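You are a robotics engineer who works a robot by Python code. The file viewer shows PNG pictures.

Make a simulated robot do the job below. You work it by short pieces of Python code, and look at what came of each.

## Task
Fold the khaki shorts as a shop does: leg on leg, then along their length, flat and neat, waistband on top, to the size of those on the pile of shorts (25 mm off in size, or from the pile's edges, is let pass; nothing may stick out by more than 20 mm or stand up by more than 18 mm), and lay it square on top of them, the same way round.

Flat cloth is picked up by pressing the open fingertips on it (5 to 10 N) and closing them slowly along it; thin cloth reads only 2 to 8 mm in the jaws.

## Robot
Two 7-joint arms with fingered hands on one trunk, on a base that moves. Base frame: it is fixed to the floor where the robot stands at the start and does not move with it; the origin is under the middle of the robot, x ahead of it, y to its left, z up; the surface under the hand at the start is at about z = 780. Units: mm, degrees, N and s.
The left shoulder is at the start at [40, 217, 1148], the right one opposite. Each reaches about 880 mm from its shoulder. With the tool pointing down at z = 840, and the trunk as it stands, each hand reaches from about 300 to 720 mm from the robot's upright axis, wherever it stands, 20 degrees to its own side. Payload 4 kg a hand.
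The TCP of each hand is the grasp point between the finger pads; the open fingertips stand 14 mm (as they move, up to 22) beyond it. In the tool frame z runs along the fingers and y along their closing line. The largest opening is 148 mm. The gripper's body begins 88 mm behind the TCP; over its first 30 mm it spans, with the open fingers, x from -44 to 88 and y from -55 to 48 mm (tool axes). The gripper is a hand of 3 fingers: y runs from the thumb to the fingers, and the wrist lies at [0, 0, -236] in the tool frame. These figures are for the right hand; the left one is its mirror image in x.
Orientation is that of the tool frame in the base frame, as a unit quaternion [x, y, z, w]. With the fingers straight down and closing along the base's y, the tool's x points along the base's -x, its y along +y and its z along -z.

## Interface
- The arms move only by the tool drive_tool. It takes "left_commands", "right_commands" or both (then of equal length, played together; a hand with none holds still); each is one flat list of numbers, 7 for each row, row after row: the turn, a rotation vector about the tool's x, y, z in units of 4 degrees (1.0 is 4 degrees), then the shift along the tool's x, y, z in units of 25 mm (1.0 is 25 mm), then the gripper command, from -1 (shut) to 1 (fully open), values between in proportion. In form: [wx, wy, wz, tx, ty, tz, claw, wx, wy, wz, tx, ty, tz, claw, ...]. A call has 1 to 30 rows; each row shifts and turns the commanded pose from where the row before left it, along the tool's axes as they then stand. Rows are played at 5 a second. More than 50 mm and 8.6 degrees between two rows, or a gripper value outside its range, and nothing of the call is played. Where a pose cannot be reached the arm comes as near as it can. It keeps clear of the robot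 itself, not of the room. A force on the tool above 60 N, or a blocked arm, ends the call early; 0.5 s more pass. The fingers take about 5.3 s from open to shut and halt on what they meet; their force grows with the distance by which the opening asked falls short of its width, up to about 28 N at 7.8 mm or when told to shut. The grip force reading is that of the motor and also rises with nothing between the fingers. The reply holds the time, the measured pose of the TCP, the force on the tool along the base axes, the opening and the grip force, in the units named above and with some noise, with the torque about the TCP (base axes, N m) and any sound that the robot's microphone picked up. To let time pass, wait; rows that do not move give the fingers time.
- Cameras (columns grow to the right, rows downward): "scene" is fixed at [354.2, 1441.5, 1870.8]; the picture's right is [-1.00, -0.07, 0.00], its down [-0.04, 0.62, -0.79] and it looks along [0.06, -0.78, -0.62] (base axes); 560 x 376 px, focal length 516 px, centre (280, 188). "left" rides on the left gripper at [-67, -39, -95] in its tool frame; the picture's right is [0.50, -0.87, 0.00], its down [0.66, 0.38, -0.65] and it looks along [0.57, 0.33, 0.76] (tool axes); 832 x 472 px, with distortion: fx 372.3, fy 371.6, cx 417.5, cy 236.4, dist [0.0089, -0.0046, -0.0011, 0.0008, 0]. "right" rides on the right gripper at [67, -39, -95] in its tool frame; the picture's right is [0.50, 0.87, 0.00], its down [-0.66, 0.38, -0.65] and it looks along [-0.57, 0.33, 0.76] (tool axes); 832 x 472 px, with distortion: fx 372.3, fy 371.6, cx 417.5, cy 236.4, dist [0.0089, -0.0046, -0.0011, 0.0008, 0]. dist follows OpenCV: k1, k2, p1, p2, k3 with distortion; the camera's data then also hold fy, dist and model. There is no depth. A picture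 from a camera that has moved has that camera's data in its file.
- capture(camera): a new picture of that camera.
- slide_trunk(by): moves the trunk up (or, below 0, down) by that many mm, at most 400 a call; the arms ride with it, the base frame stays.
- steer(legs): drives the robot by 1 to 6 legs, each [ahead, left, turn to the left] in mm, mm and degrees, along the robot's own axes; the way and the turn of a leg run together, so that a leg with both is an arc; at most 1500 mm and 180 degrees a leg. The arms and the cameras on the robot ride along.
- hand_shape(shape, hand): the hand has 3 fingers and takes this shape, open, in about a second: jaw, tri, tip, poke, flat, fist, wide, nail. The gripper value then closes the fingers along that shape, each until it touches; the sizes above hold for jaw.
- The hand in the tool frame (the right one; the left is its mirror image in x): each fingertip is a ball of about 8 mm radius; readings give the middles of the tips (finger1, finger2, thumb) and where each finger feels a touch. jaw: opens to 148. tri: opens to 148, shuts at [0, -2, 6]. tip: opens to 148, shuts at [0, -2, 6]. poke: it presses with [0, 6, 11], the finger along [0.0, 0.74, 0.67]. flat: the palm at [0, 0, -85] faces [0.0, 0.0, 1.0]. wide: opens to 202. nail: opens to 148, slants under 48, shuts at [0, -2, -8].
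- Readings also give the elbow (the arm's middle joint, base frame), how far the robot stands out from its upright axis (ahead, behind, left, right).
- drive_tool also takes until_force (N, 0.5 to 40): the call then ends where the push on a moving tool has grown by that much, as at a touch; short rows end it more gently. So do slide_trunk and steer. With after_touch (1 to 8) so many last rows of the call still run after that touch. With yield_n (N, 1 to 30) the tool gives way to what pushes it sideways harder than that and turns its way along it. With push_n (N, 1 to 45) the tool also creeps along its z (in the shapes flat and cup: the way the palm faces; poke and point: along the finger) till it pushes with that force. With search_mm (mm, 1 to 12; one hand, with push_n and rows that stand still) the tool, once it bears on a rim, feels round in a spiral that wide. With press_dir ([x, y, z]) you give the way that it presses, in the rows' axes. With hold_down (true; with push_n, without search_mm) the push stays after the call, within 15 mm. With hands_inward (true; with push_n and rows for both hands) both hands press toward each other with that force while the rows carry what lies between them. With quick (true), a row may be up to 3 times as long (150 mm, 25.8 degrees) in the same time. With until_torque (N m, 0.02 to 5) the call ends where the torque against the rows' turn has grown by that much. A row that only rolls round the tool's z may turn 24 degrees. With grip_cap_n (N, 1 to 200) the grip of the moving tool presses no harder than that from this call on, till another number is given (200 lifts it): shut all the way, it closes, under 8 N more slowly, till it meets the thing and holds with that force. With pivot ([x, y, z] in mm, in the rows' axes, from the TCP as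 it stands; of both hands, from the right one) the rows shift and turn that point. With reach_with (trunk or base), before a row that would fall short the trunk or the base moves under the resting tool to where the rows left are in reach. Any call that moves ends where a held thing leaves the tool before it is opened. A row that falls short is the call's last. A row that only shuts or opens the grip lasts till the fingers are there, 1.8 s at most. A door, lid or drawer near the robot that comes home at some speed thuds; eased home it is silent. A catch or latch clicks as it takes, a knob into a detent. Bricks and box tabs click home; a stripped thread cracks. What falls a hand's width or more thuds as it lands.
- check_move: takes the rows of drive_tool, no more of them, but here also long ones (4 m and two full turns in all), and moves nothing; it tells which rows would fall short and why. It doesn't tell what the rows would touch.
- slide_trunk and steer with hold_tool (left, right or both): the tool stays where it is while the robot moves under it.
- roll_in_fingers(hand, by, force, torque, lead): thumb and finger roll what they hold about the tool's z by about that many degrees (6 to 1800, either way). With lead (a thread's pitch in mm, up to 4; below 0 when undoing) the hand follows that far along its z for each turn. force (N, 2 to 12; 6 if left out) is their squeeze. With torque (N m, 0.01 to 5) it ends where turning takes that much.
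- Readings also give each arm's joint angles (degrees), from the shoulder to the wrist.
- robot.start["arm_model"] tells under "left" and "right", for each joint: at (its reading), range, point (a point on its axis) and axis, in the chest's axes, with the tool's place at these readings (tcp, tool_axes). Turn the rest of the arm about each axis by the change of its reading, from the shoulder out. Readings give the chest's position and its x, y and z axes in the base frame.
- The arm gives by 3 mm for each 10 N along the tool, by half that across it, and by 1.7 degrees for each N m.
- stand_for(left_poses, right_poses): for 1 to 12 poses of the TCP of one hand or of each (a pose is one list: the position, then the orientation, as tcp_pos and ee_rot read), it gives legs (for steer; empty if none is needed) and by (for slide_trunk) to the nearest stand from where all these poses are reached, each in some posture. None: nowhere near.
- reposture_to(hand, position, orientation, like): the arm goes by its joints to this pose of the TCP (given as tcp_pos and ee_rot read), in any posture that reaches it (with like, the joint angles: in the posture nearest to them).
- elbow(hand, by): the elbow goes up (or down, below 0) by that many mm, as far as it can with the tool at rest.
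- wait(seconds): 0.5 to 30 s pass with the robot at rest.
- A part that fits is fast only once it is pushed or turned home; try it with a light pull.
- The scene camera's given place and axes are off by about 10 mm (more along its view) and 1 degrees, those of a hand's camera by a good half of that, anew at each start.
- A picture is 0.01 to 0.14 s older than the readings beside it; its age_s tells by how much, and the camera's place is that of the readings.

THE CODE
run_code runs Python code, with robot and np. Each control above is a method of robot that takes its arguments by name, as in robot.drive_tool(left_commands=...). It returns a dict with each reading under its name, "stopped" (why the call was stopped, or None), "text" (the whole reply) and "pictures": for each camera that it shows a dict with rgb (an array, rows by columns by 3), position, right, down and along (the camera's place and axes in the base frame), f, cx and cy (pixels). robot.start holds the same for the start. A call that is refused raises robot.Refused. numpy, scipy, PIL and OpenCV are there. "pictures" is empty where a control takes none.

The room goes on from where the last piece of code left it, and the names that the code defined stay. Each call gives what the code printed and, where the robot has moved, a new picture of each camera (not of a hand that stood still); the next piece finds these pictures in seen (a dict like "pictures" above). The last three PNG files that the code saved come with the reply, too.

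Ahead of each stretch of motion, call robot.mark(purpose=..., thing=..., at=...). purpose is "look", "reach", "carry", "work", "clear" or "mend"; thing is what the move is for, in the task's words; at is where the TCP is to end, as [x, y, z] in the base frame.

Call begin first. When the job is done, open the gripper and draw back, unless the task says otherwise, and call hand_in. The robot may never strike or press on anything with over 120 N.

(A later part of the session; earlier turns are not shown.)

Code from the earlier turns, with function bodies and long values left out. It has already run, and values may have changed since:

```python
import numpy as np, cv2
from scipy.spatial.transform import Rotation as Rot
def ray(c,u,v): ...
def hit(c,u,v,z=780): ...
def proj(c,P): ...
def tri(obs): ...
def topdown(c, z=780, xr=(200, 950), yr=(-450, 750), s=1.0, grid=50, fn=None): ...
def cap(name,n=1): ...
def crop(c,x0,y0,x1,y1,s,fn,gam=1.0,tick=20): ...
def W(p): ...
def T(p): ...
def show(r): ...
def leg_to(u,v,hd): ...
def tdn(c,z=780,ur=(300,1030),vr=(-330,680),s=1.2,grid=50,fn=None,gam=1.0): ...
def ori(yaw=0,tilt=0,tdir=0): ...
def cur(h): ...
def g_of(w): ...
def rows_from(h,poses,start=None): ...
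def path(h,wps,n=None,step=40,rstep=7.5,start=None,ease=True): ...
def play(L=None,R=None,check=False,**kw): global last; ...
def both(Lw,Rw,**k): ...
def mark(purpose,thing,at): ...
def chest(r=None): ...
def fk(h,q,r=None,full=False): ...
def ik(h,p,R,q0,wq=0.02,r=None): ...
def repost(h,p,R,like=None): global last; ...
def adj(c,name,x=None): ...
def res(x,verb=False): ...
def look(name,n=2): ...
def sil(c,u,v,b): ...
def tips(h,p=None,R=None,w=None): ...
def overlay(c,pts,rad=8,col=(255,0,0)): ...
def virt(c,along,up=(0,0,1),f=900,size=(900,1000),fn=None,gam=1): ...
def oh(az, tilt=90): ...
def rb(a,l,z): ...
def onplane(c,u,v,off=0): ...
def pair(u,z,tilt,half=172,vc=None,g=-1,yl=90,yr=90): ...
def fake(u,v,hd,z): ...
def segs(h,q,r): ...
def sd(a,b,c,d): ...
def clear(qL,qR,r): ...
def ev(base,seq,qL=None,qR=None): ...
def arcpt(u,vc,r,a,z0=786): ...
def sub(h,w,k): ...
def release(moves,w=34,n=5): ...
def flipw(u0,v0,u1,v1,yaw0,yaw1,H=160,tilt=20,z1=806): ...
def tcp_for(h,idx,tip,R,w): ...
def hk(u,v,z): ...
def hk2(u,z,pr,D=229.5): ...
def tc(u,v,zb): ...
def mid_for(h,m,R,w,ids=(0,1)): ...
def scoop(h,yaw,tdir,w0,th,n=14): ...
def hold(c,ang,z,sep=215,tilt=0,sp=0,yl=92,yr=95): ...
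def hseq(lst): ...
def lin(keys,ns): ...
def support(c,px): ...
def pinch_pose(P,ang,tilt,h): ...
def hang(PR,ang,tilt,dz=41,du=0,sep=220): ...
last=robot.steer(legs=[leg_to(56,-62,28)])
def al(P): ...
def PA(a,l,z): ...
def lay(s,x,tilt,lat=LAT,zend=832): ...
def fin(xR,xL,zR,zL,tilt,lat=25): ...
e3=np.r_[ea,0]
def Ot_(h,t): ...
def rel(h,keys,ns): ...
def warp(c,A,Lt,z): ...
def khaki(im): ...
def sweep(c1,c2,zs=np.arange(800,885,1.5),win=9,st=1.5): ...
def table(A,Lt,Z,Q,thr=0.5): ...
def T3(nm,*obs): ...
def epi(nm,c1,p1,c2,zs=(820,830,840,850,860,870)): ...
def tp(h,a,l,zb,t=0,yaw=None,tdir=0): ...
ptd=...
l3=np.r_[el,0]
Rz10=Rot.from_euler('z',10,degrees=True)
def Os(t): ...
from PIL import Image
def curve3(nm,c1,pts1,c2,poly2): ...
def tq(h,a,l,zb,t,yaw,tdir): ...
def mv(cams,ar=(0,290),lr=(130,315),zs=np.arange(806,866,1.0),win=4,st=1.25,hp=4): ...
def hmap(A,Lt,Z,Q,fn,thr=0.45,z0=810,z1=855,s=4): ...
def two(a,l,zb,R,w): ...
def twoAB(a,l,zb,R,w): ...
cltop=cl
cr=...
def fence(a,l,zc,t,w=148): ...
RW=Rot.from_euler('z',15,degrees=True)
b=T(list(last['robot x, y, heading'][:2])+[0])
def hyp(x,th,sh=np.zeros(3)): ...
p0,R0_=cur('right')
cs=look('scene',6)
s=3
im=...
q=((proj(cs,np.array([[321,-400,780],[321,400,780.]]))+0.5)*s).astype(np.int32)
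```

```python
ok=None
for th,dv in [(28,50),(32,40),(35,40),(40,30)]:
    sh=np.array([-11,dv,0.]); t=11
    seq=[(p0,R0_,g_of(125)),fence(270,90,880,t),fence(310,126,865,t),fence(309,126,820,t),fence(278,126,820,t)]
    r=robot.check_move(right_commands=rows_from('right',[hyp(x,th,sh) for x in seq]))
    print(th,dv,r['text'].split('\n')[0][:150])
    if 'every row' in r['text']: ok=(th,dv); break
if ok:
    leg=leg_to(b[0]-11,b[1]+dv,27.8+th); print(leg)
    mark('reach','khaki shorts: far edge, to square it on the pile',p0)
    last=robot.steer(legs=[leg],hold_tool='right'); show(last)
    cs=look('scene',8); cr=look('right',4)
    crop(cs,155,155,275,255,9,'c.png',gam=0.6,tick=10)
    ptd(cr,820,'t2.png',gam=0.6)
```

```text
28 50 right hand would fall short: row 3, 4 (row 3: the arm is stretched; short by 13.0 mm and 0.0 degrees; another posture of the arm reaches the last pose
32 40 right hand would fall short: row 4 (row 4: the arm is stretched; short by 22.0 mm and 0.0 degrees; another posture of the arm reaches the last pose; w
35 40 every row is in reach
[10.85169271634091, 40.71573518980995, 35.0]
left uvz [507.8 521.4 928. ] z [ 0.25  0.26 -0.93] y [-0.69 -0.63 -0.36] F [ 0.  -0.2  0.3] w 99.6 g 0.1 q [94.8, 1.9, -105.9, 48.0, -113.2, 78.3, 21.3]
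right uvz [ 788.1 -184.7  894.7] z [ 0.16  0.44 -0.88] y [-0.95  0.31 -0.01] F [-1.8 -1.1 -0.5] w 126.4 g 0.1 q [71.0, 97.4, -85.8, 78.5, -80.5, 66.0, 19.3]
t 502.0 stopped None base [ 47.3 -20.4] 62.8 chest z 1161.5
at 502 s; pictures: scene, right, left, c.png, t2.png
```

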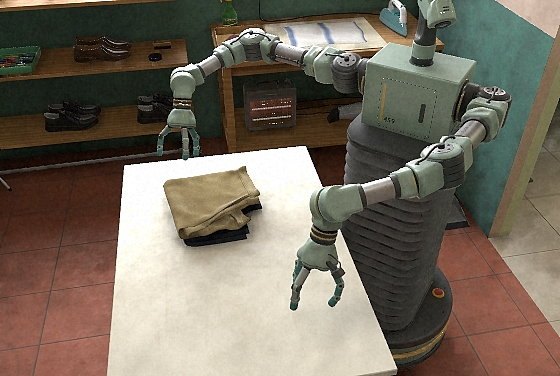

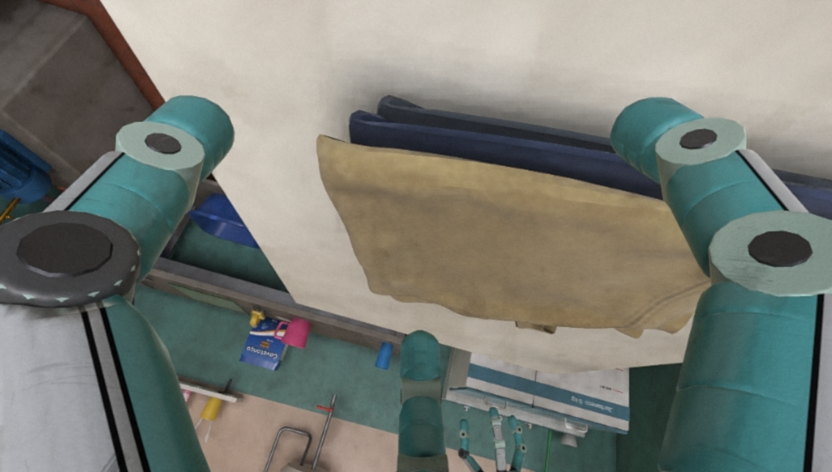

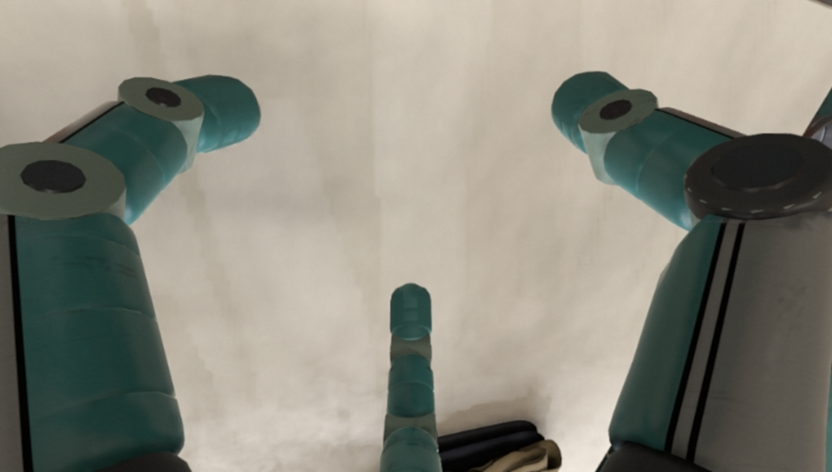

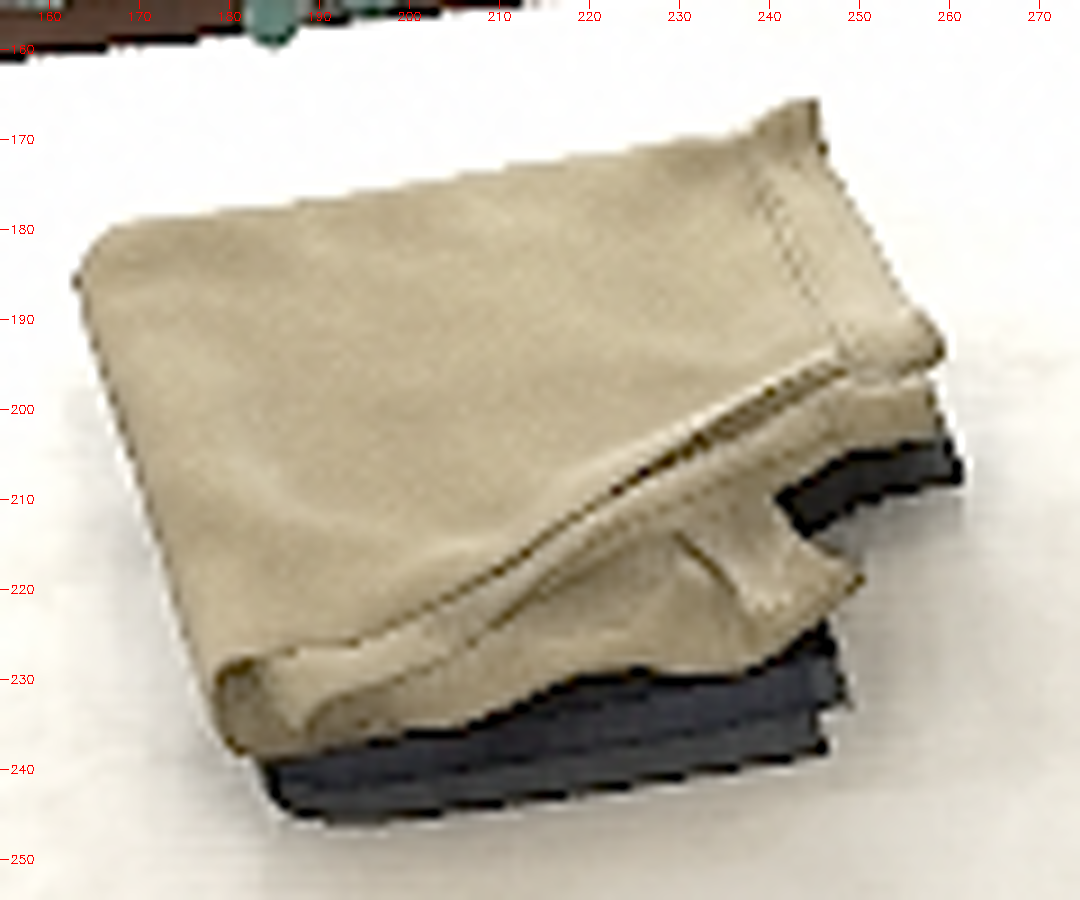

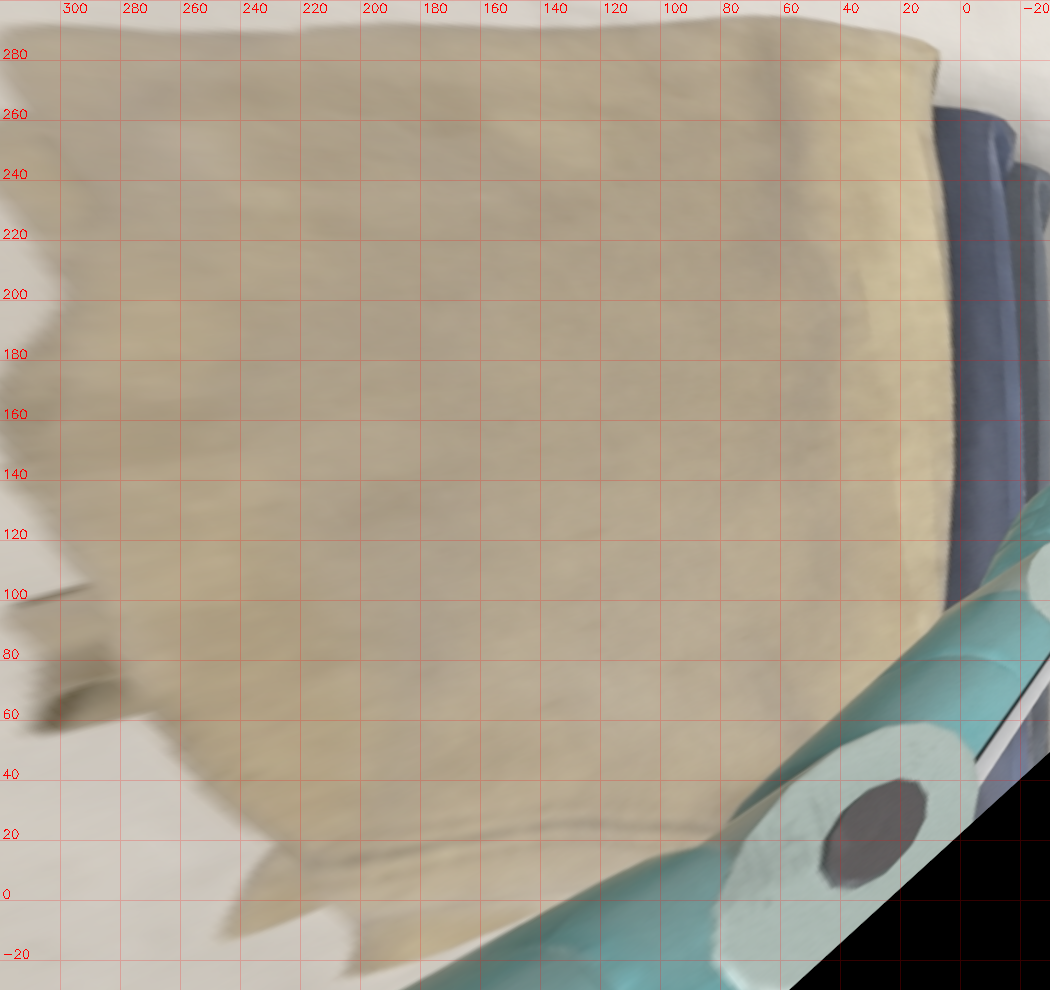

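```python
cs0=cs; crs=cr
t=11
F0=fence(275,95,888,t); F1=fence(306,126,860,t); F2=fence(304,126,820,t)
Rr=path('right',[F0,F1],n=11)
R2_=path('right',[F2],n=5,start=F1[:2])
r=play(R=Rr+R2_,check=True)
print([al(x) for x in tips('right',F2[0],F2[1],148)], min(min(x[2] for x in tips('right',p,R,(g+1)*74)) for p,R,g in Rr[:-1]))
if 'every row' in r['text']:
    mark('reach','khaki shorts: far edge, to square it on the pile',F2[0])
    play(R=Rr); crf=look('right',4)
    play(R=R2_); print([al(x) for x in tips('right')])
    cr=look('right',4); cs=look('scene',6)
    ptd(crf,824,'t1.png',gam=0.65,ar=(-30,320))
    crop(cr,0,0,832,472,1.5,'r.png',gam=0.6,tick=40)
    crop(cs,140,150,275,255,8,'c.png',gam=0.6,tick=10)
    print(al(crf['position']),al(cr['position']))
```

```text
every row is in reach
right fingertips at the last pose, as now bent (base frame): [[857.0, 173.0, 820.0], [806.0, 284.0, 821.0], [926.0, 272.0, 842.0]]
[array([304., 196., 820.]), array([304.,  56., 820.]), array([423., 126., 843.])] 861.7289003664629
left uvz [507.8 522.3 928.1] z [ 0.25  0.25 -0.93] y [-0.69 -0.63 -0.36] F [ 0.1 -0.7  0.5] w 99.6 g 0.1 q [95.0, 2.0, -106.0, 48.6, -113.3, 78.3, 21.8]
right uvz [897.2  11.6 873.2] z [ 0.19  0.03 -0.98] y [-0.97 -0.17 -0.19] F [-1.2 -0.6 -0.2] w 147.7 g 0.1 q [82.2, 50.1, -83.9, 34.8, -124.0, 90.1, -3.4]
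t 505.1 stopped None base [ 47.3 -20.5] 62.8 chest z 1161.5
left uvz [507.8 522.1 928. ] z [ 0.25  0.25 -0.93] y [-0.69 -0.63 -0.36] F [-0.3 -0.2  0.4] w 99.6 g 0.1 q [94.9, 2.0, -106.0, 48.6, -113.3, 78.3, 21.8]
right uvz [894.3  10.6 834.2] z [ 0.19  0.03 -0.98] y [-0.97 -0.17 -0.19] F [-1.1 -0.4  0.4] w 148.0 g 0.0 q [77.5, 49.1, -82.1, 33.1, -122.1, 85.3, -2.1]
t 506.6 stopped None base [ 47.3 -20.5] 62.8 chest z 1161.5
[array([304.,  55., 821.]), array([304., 197., 821.]), array([424., 125., 845.])]
[371.  60. 974.] [368.  59. 935.]
at 507 s; pictures: scene, right, t1.png, r.png, c.png
```

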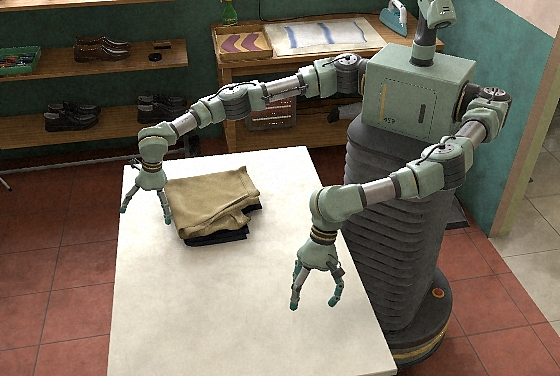

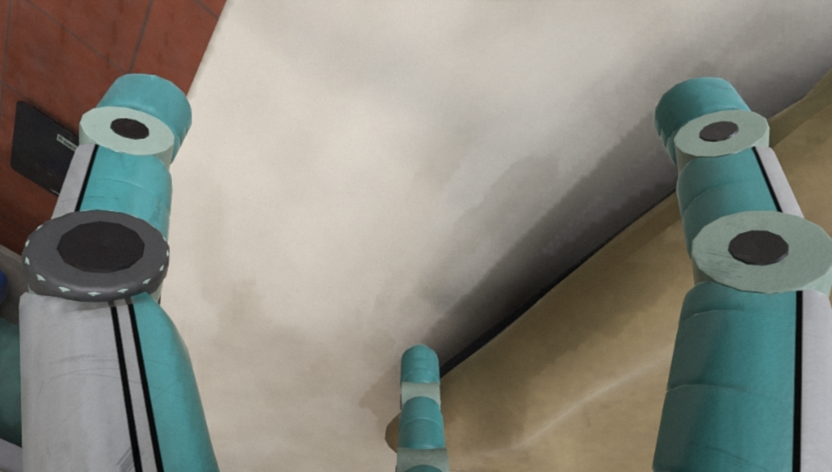

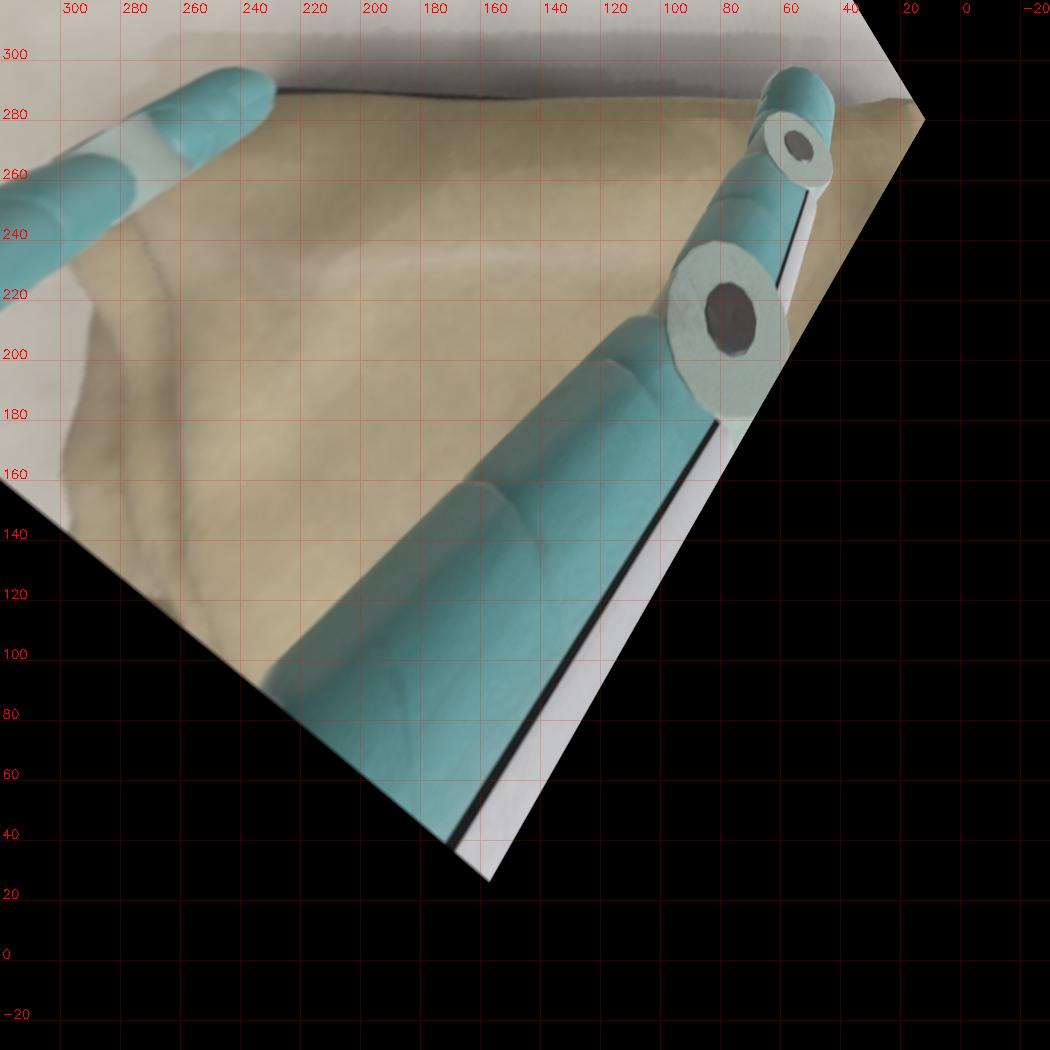

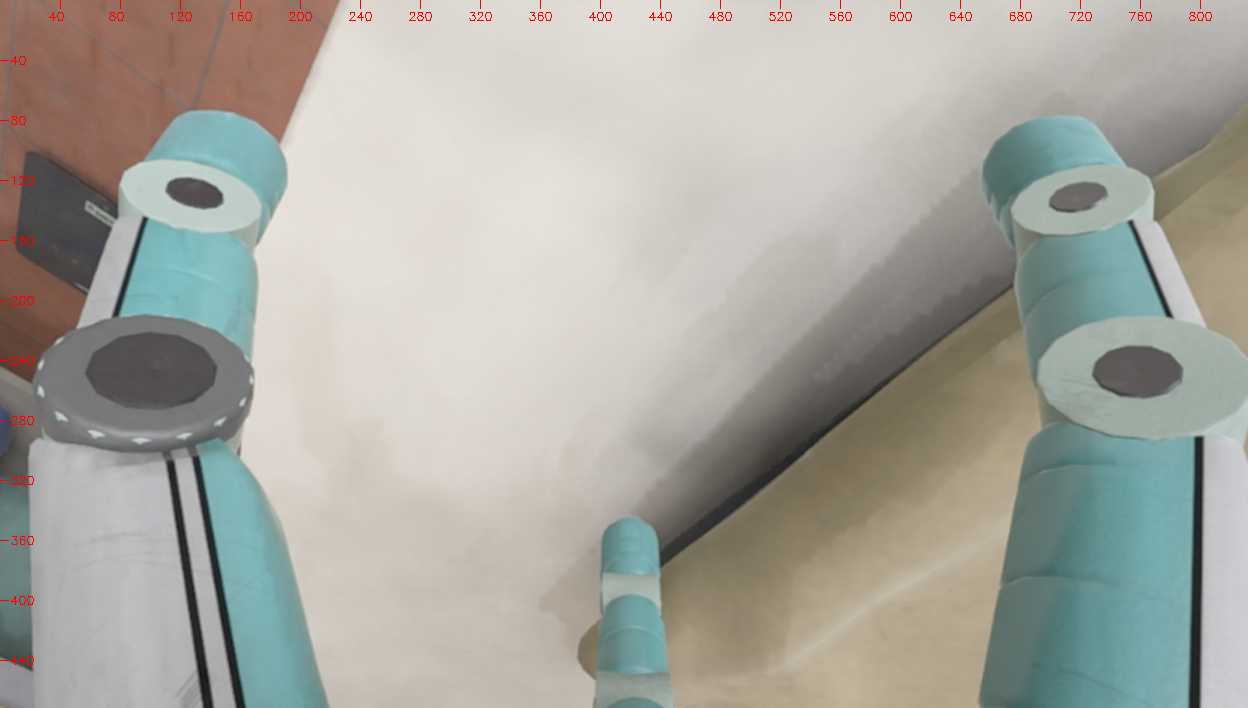

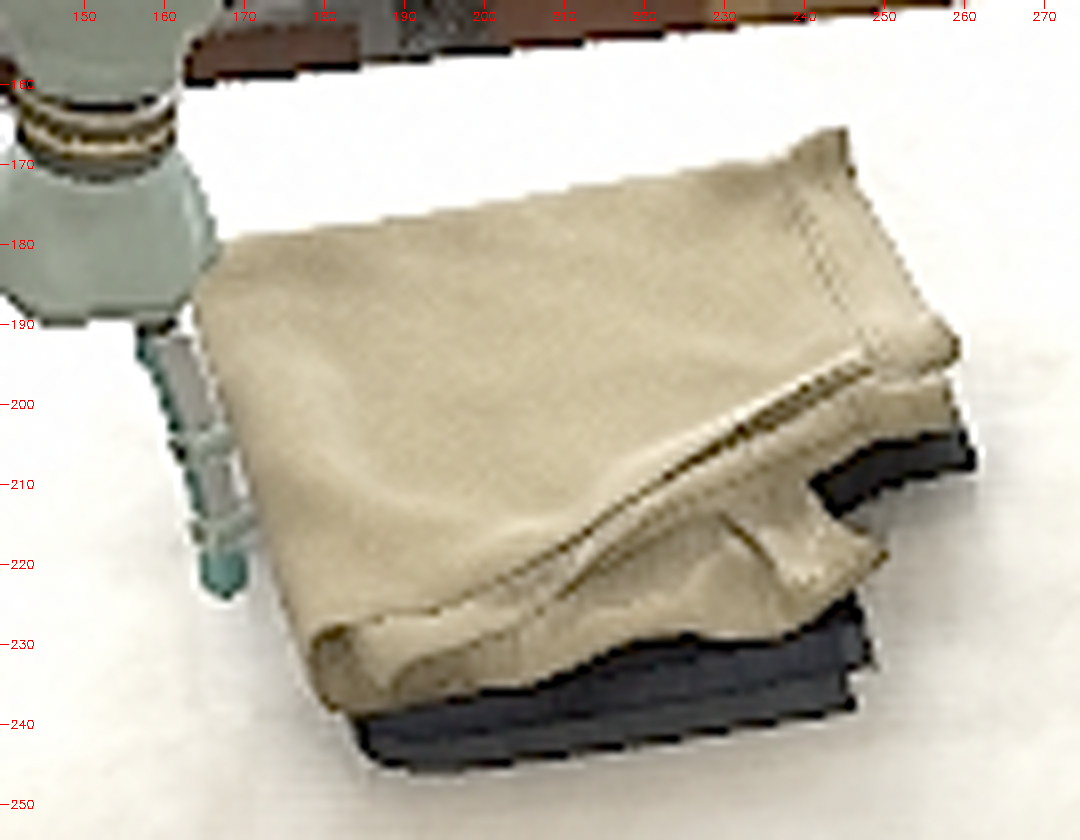

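```python
cs1=cs
F3=fence(296,126,817.5,t); F4=fence(283,126,817.5,t)
Rr=path('right',[F3],n=2,ease=False)+path('right',[F4],n=6,start=F3[:2])
mark('work','khaki shorts: nudge square on the pile',F4[0])
play(R=Rr,until_force=5); print([al(x) for x in tips('right')])
cr=look('right',4); cs=look('scene',8)
crop(cr,0,0,832,472,1.5,'r.png',gam=0.6,tick=40)
crop(cs,140,150,275,255,8,'c.png',gam=0.6,tick=10)
def shift(c0,c1_,box):
    x0,y0,x1,y1=box; f=lambda c: cv2.resize(np.log(np.asarray(c['rgb'],np.float32).sum(-1)+20)[y0-6:y1+6,x0-6:x1+6],None,fx=10,fy=10,interpolation=cv2.INTER_CUBIC)
    A=f(c0)[60:-60,60:-60]; B=f(c1_); m=cv2.matchTemplate(B,A,cv2.TM_CCOEFF_NORMED); j,i=np.unravel_index(m.argmax(),m.shape)
    cx,cy=(x0+x1)/2,(y0+y1)/2; d=hit(c0,cx+(i-60)/10,cy+(j-60)/10,828)-hit(c0,cx,cy,828); return round(float(d@e3),1),round(float(d@l3),1),round(float(m.max()),2)
boxes={'right waist':(235,162,250,176),'lobe':(250,184,263,197),'hem':(236,214,253,223),'fold left':(176,226,190,238),'pile':(238,229,252,241)}
for k,v in boxes.items(): print(k,shift(cs0,cs,v))
```

```text
left uvz [507.8 522.  928.1] z [ 0.25  0.25 -0.93] y [-0.69 -0.63 -0.36] F [-0.2 -0.   0.4] w 99.6 g 0.0 q [94.9, 2.0, -106.0, 48.6, -113.3, 78.3, 21.8]
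right uvz [872.8   6.8 831.1] z [ 0.18  0.03 -0.98] y [-0.97 -0.18 -0.19] F [ 1.7  0.1 -0.9] w 147.4 g 0.1 q [75.9, 55.3, -82.4, 47.8, -123.8, 85.5, 6.3]
t 509.2 stopped None base [ 47.3 -20.5] 62.8 chest z 1161.5
[array([281.,  55., 818.]), array([281., 197., 818.]), array([402., 126., 841.])]
right waist (0.0, 0.0, 1.0)
lobe (0.0, 0.0, 1.0)
hem (0.0, 0.0, 0.98)
fold left (-0.2, -0.9, 0.93)
pile (0.0, 0.0, 1.0)
at 509 s; pictures: scene, right, r.png, c.png
```

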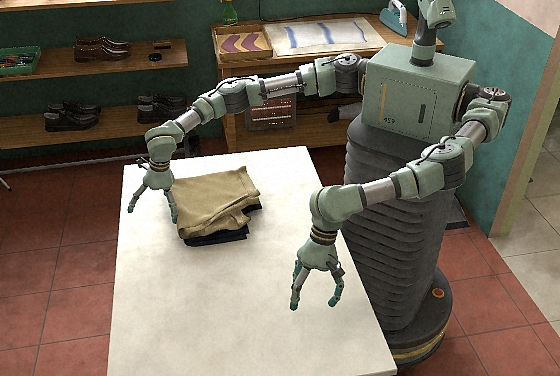

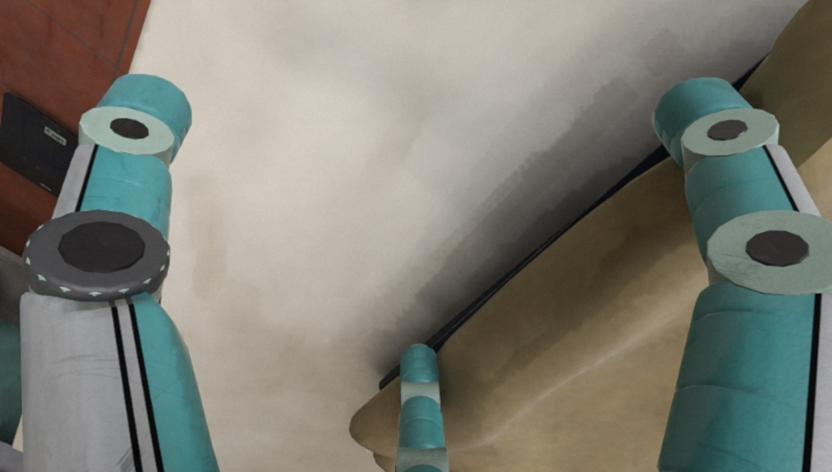

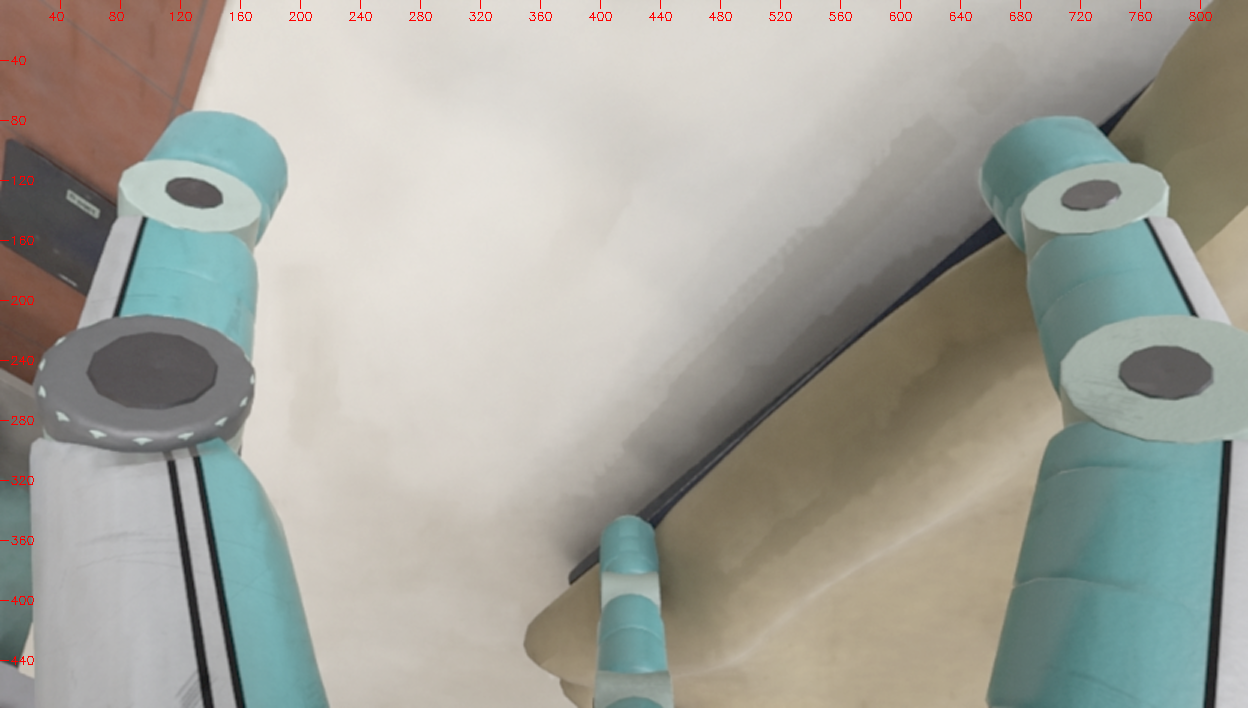

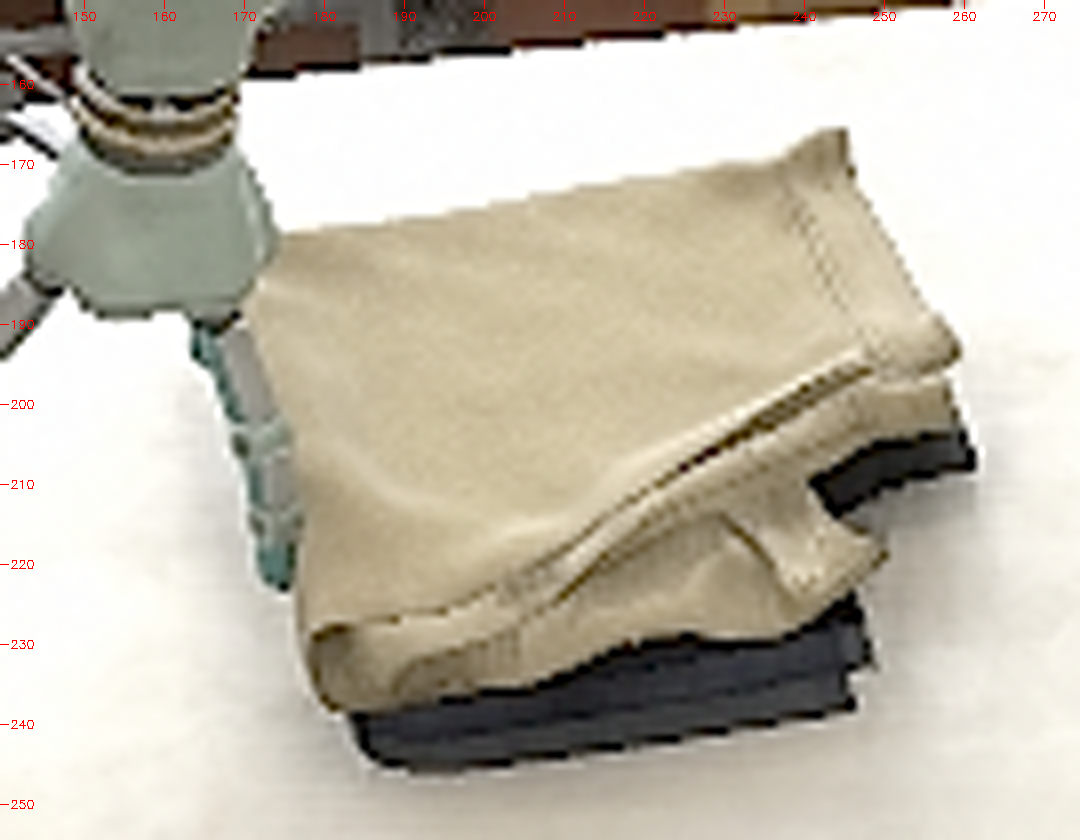

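```python
F5=fence(281,126,821.5,t); F6=fence(272,126,822,t)
Rr=path('right',[F5],n=2,ease=False)+path('right',[F6],n=5,start=F5[:2])
mark('work','khaki shorts: nudge square on the pile',F6[0])
play(R=Rr,until_force=4); print([al(x) for x in tips('right')])
cr=look('right',4); cs=look('scene',8)
crop(cr,0,0,832,472,1.5,'r.png',gam=0.6,tick=40)
crop(cs,140,150,275,255,8,'c.png',gam=0.6,tick=10)
for k,v in boxes.items(): print(k,shift(cs0,cs,v))
```

```text
left uvz [507.8 522.  928.1] z [ 0.25  0.25 -0.93] y [-0.69 -0.63 -0.36] F [ 0.1 -0.2  0.5] w 99.6 g 0.0 q [94.9, 2.0, -106.0, 48.6, -113.3, 78.3, 21.7]
right uvz [863.4   5.  836.1] z [ 0.19  0.04 -0.98] y [-0.96 -0.17 -0.2 ] F [ 1.3 -0.5  1.5] w 148.0 g 0.0 q [75.7, 58.1, -82.4, 54.4, -124.7, 85.6, 10.2]
t 511.3 stopped None base [ 47.3 -20.5] 62.8 chest z 1161.5
[array([272.,  55., 822.]), array([272., 197., 823.]), array([393., 126., 847.])]
right waist (0.0, 0.0, 0.99)
lobe (-0.5, -0.4, 0.98)
hem (0.0, 0.0, 0.96)
fold left (-0.5, -2.2, 0.88)
pile (0.0, 0.0, 1.0)
at 511 s; pictures: scene, right, r.png, c.png
```

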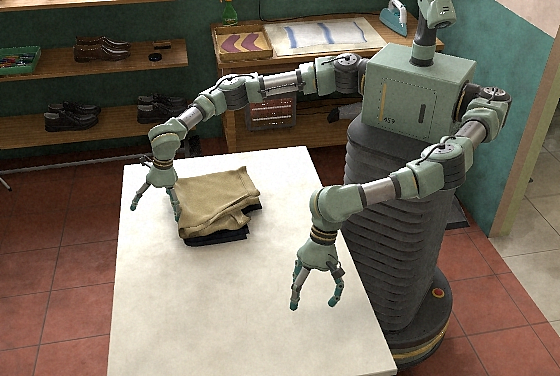

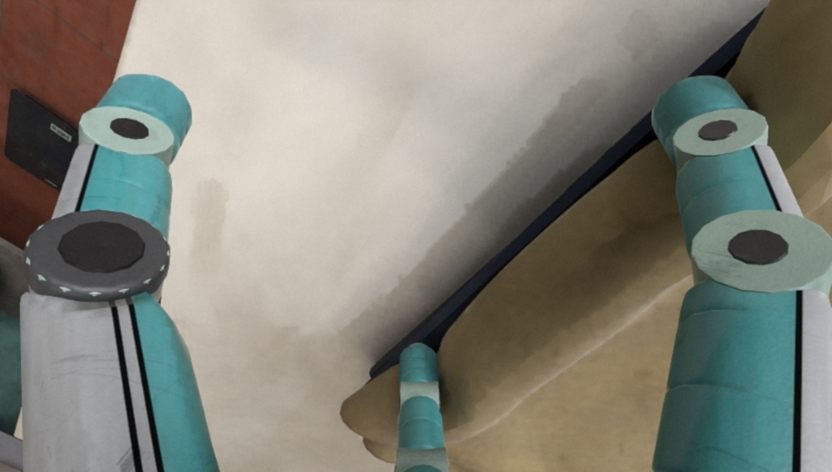

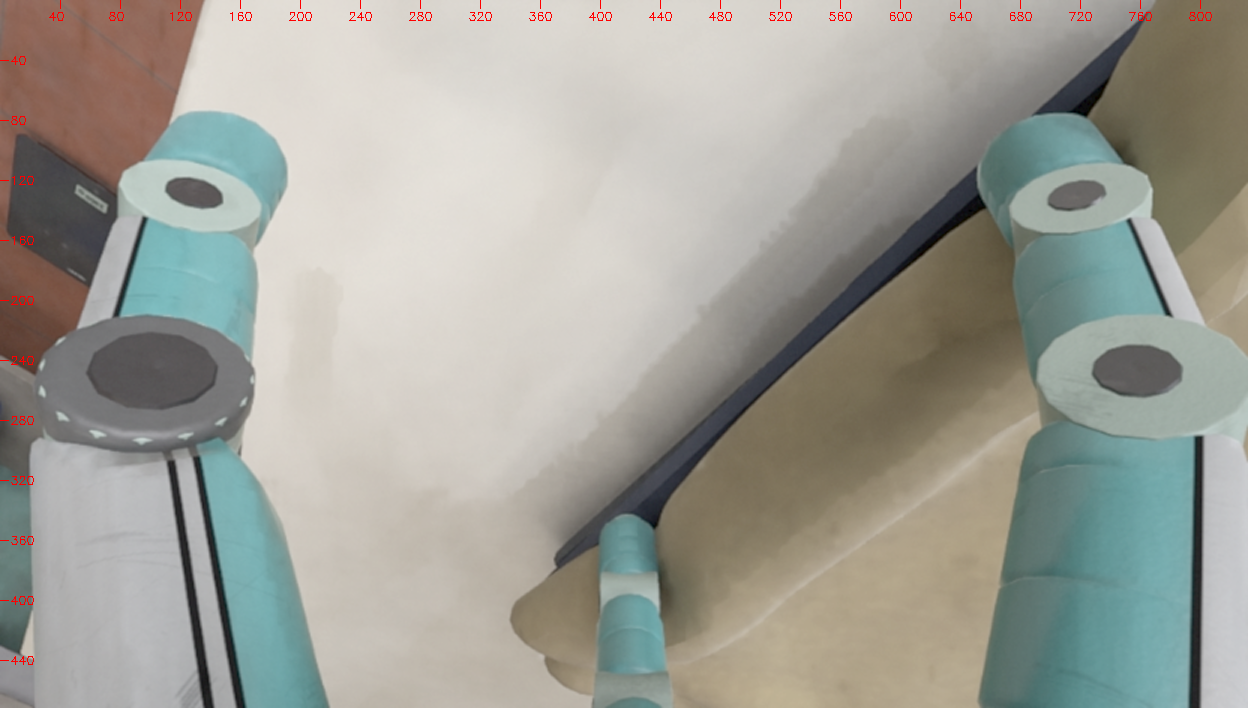

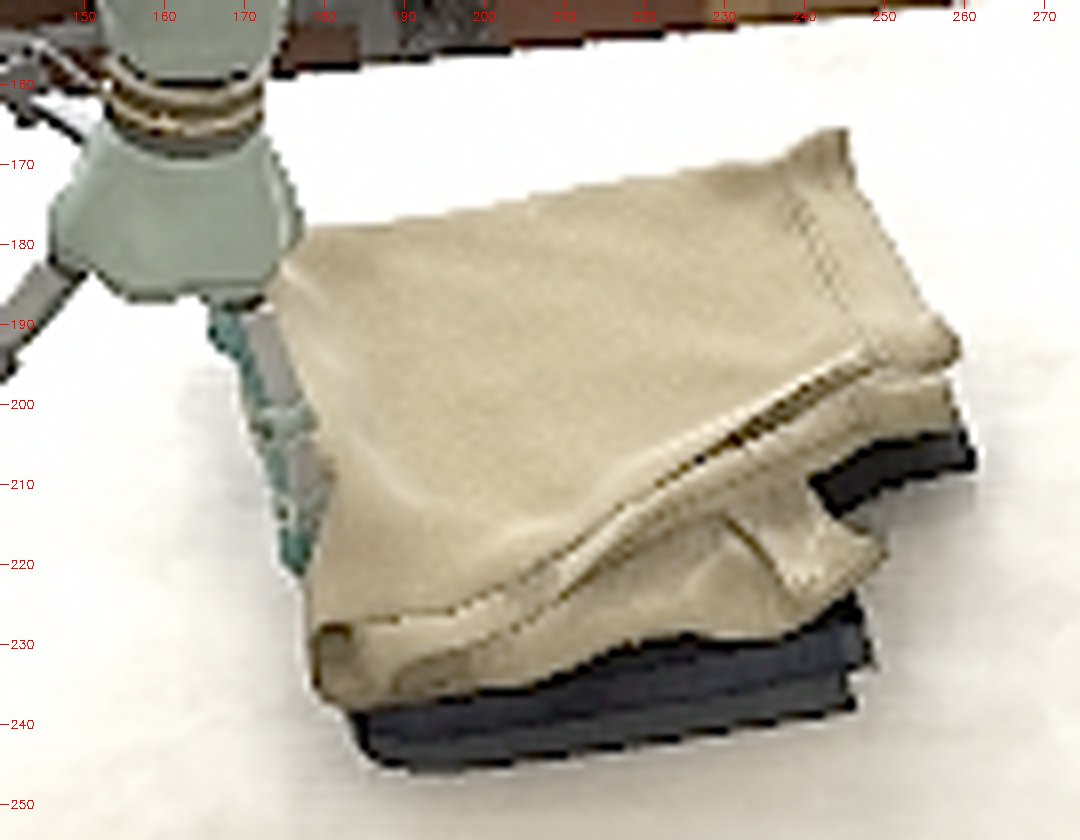

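```python
F7=fence(300,126,824,t); F8=fence(304,126,860,t)
Rr=path('right',[F7,F8],n=8)
mark('clear','khaki shorts',F8[0])
play(R=Rr[:4]); crl=look('right',4); play(R=Rr[4:]); print([al(x) for x in tips('right')])
cr=look('right',5); cs=look('scene',8)
ptd(cr,824,'t1.png',gam=0.65,ar=(120,320)); ptd(crf,824,'t2.png',gam=0.65,ar=(120,320))
a=Image.open('t2.png');b_=Image.open('t1.png');o=Image.new('RGB',(a.width,a.height*2));o.paste(a,(0,0));o.paste(b_,(0,a.height));o.save('t.png')
crop(cs,140,150,275,255,8,'c.png',gam=0.6,tick=10)
crop(cr,0,0,832,472,1.5,'r.png',gam=0.6,tick=40)
for k,v in boxes.items(): print(k,shift(cs0,cs,v))
```

```text
left uvz [507.8 521.9 928.1] z [ 0.25  0.25 -0.93] y [-0.69 -0.63 -0.36] F [-0.2 -0.1  0.2] w 99.6 g 0.1 q [95.0, 2.0, -106.0, 48.7, -113.3, 78.3, 21.8]
right uvz [891.    9.5 840.8] z [ 0.19  0.03 -0.98] y [-0.97 -0.17 -0.19] F [-1.1  0.1  0.3] w 147.2 g 0.0 q [78.1, 50.7, -82.6, 36.7, -122.7, 86.2, -0.6]
t 512.6 stopped None base [ 47.3 -20.5] 62.8 chest z 1161.5
left uvz [507.7 522.1 928.1] z [ 0.25  0.25 -0.93] y [-0.69 -0.63 -0.36] F [ 0.  -0.3 -0.1] w 99.6 g 0.1 q [94.9, 2.0, -106.0, 48.6, -113.3, 78.3, 21.8]
right uvz [894.7  11.2 873.8] z [ 0.19  0.03 -0.98] y [-0.97 -0.17 -0.19] F [-0.8 -0.2  0.7] w 147.2 g 0.0 q [82.3, 51.0, -84.3, 36.8, -124.0, 90.2, -2.3]
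t 513.9 stopped None base [ 47.3 -20.5] 62.8 chest z 1161.5
[array([303.,  56., 861.]), array([303., 198., 860.]), array([425., 126., 884.])]
right waist (-0.2, -0.6, 0.99)
lobe (-0.5, -0.4, 0.98)
hem (0.0, 0.0, 0.97)
fold left (0.6, 1.6, 0.92)
pile (0.0, 0.0, 1.0)
at 514 s; pictures: scene, right, t.png, c.png, r.png
```

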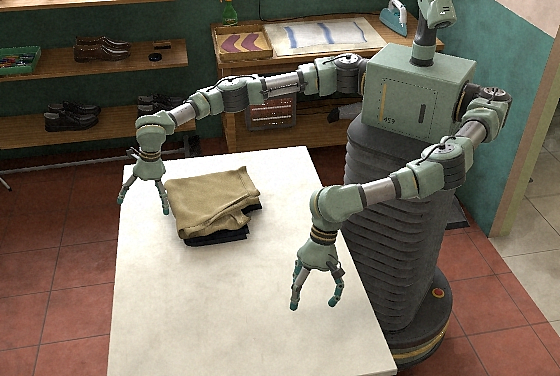

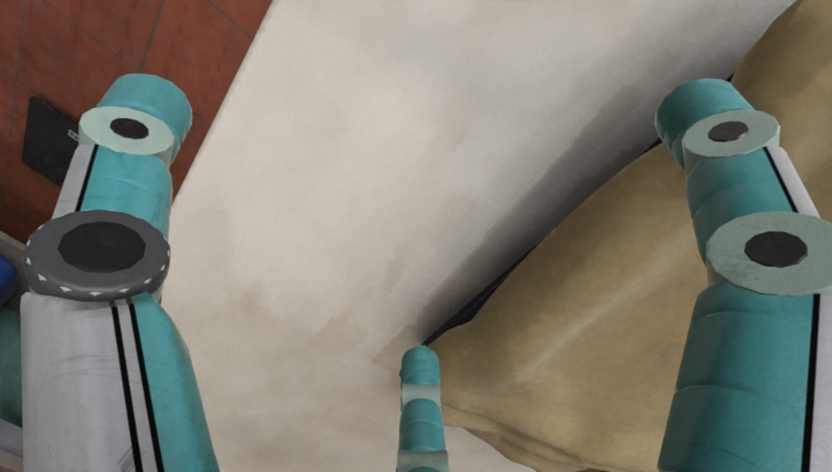

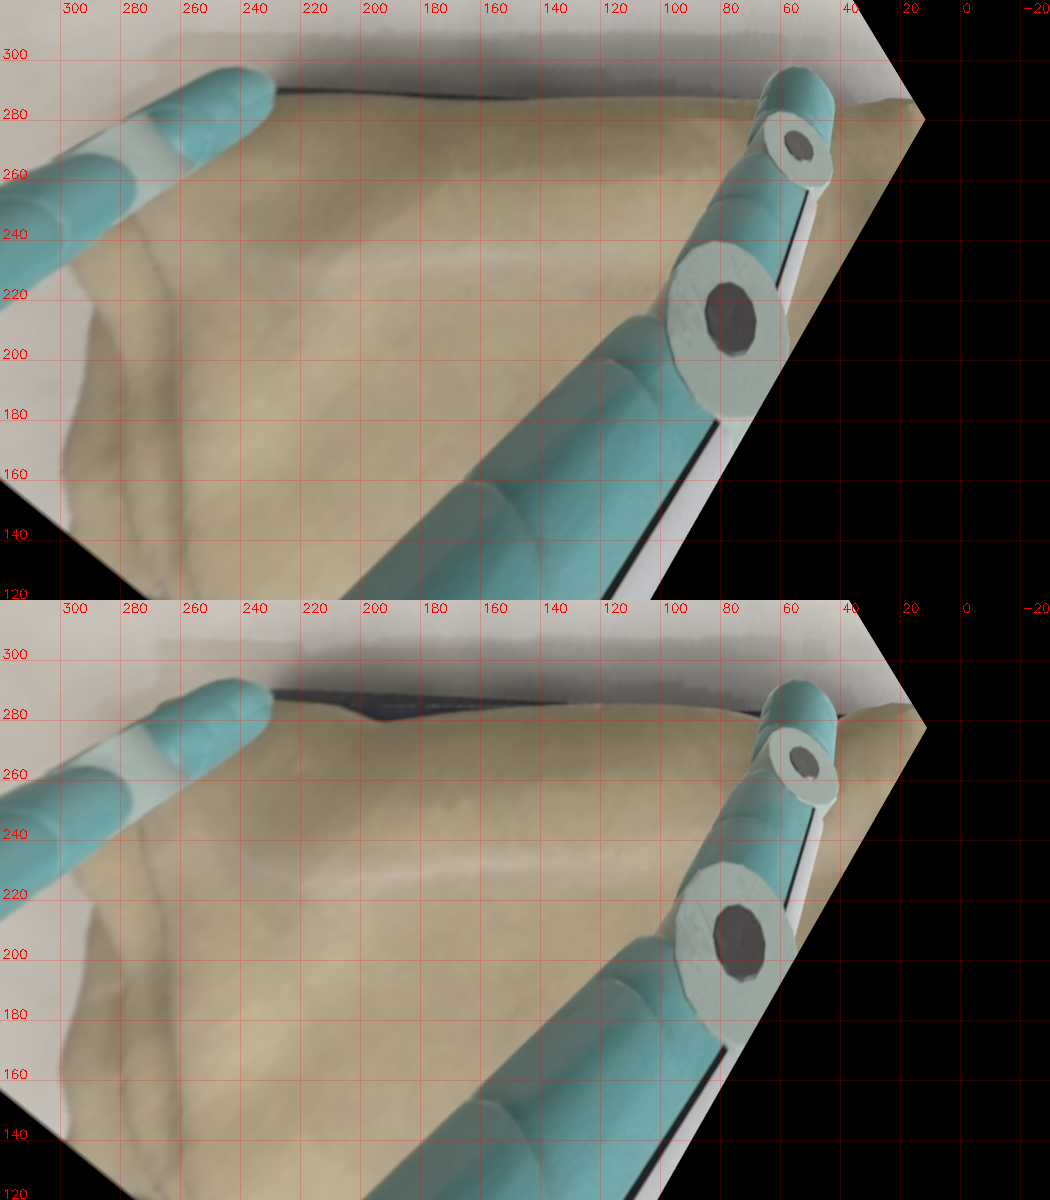

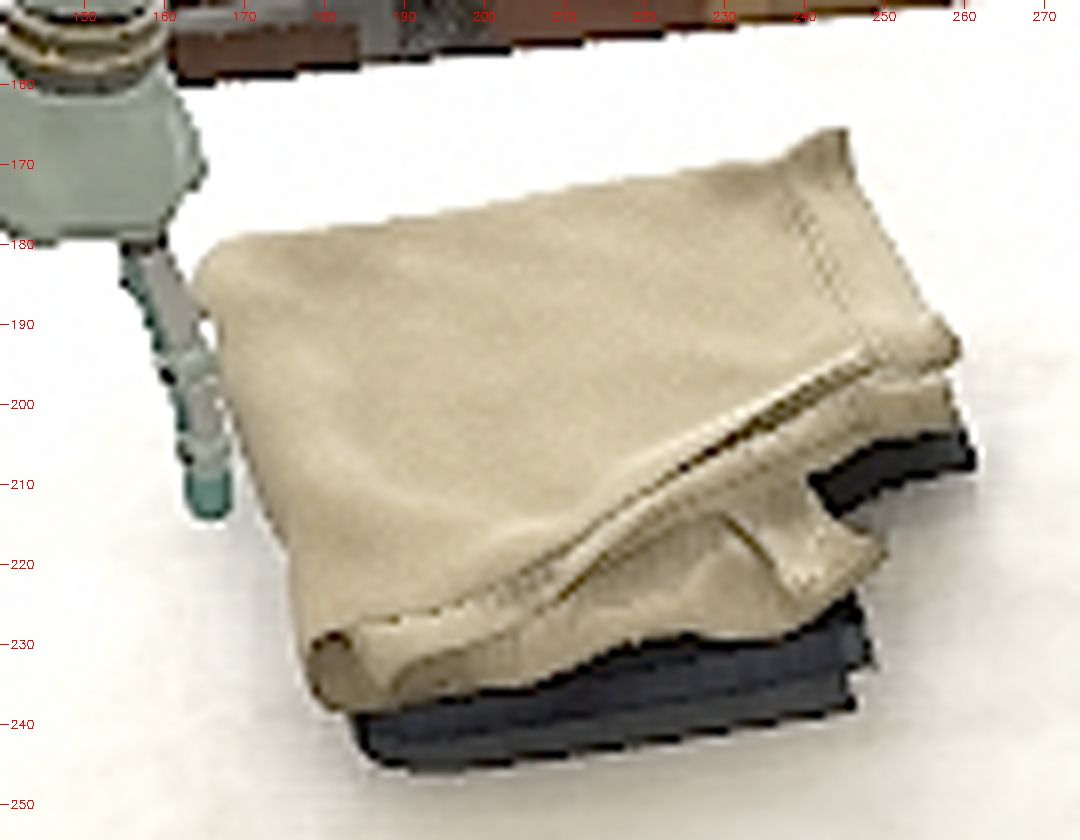

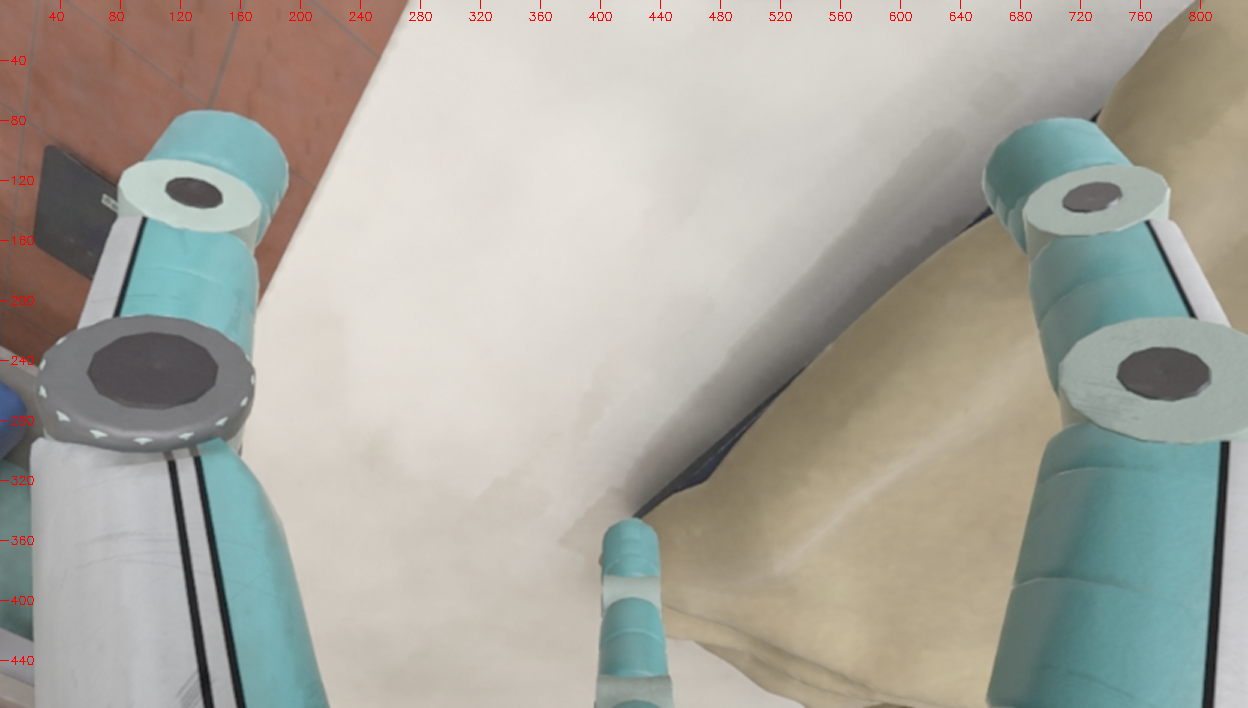

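```python
print(al(crl['position']),al(cr['position']))
hmap(*mv([crl,cr],ar=(180,300),lr=(0,300),win=6),'h.png',s=4,thr=0.5)
hmap(*mv([cltop,crs,crf],ar=(180,300),lr=(0,300),win=6),'h0.png',s=4,thr=0.35)
a=Image.open('h0.png');b_=Image.open('h.png');o=Image.new('RGB',(a.width,a.height*2));o.paste(a,(0,0));o.paste(b_,(0,a.height));o.save('t.png')
```

```text
[365.  59. 942.] [368.  60. 975.]
at 514 s; pictures: h.png, h0.png, t.png
```

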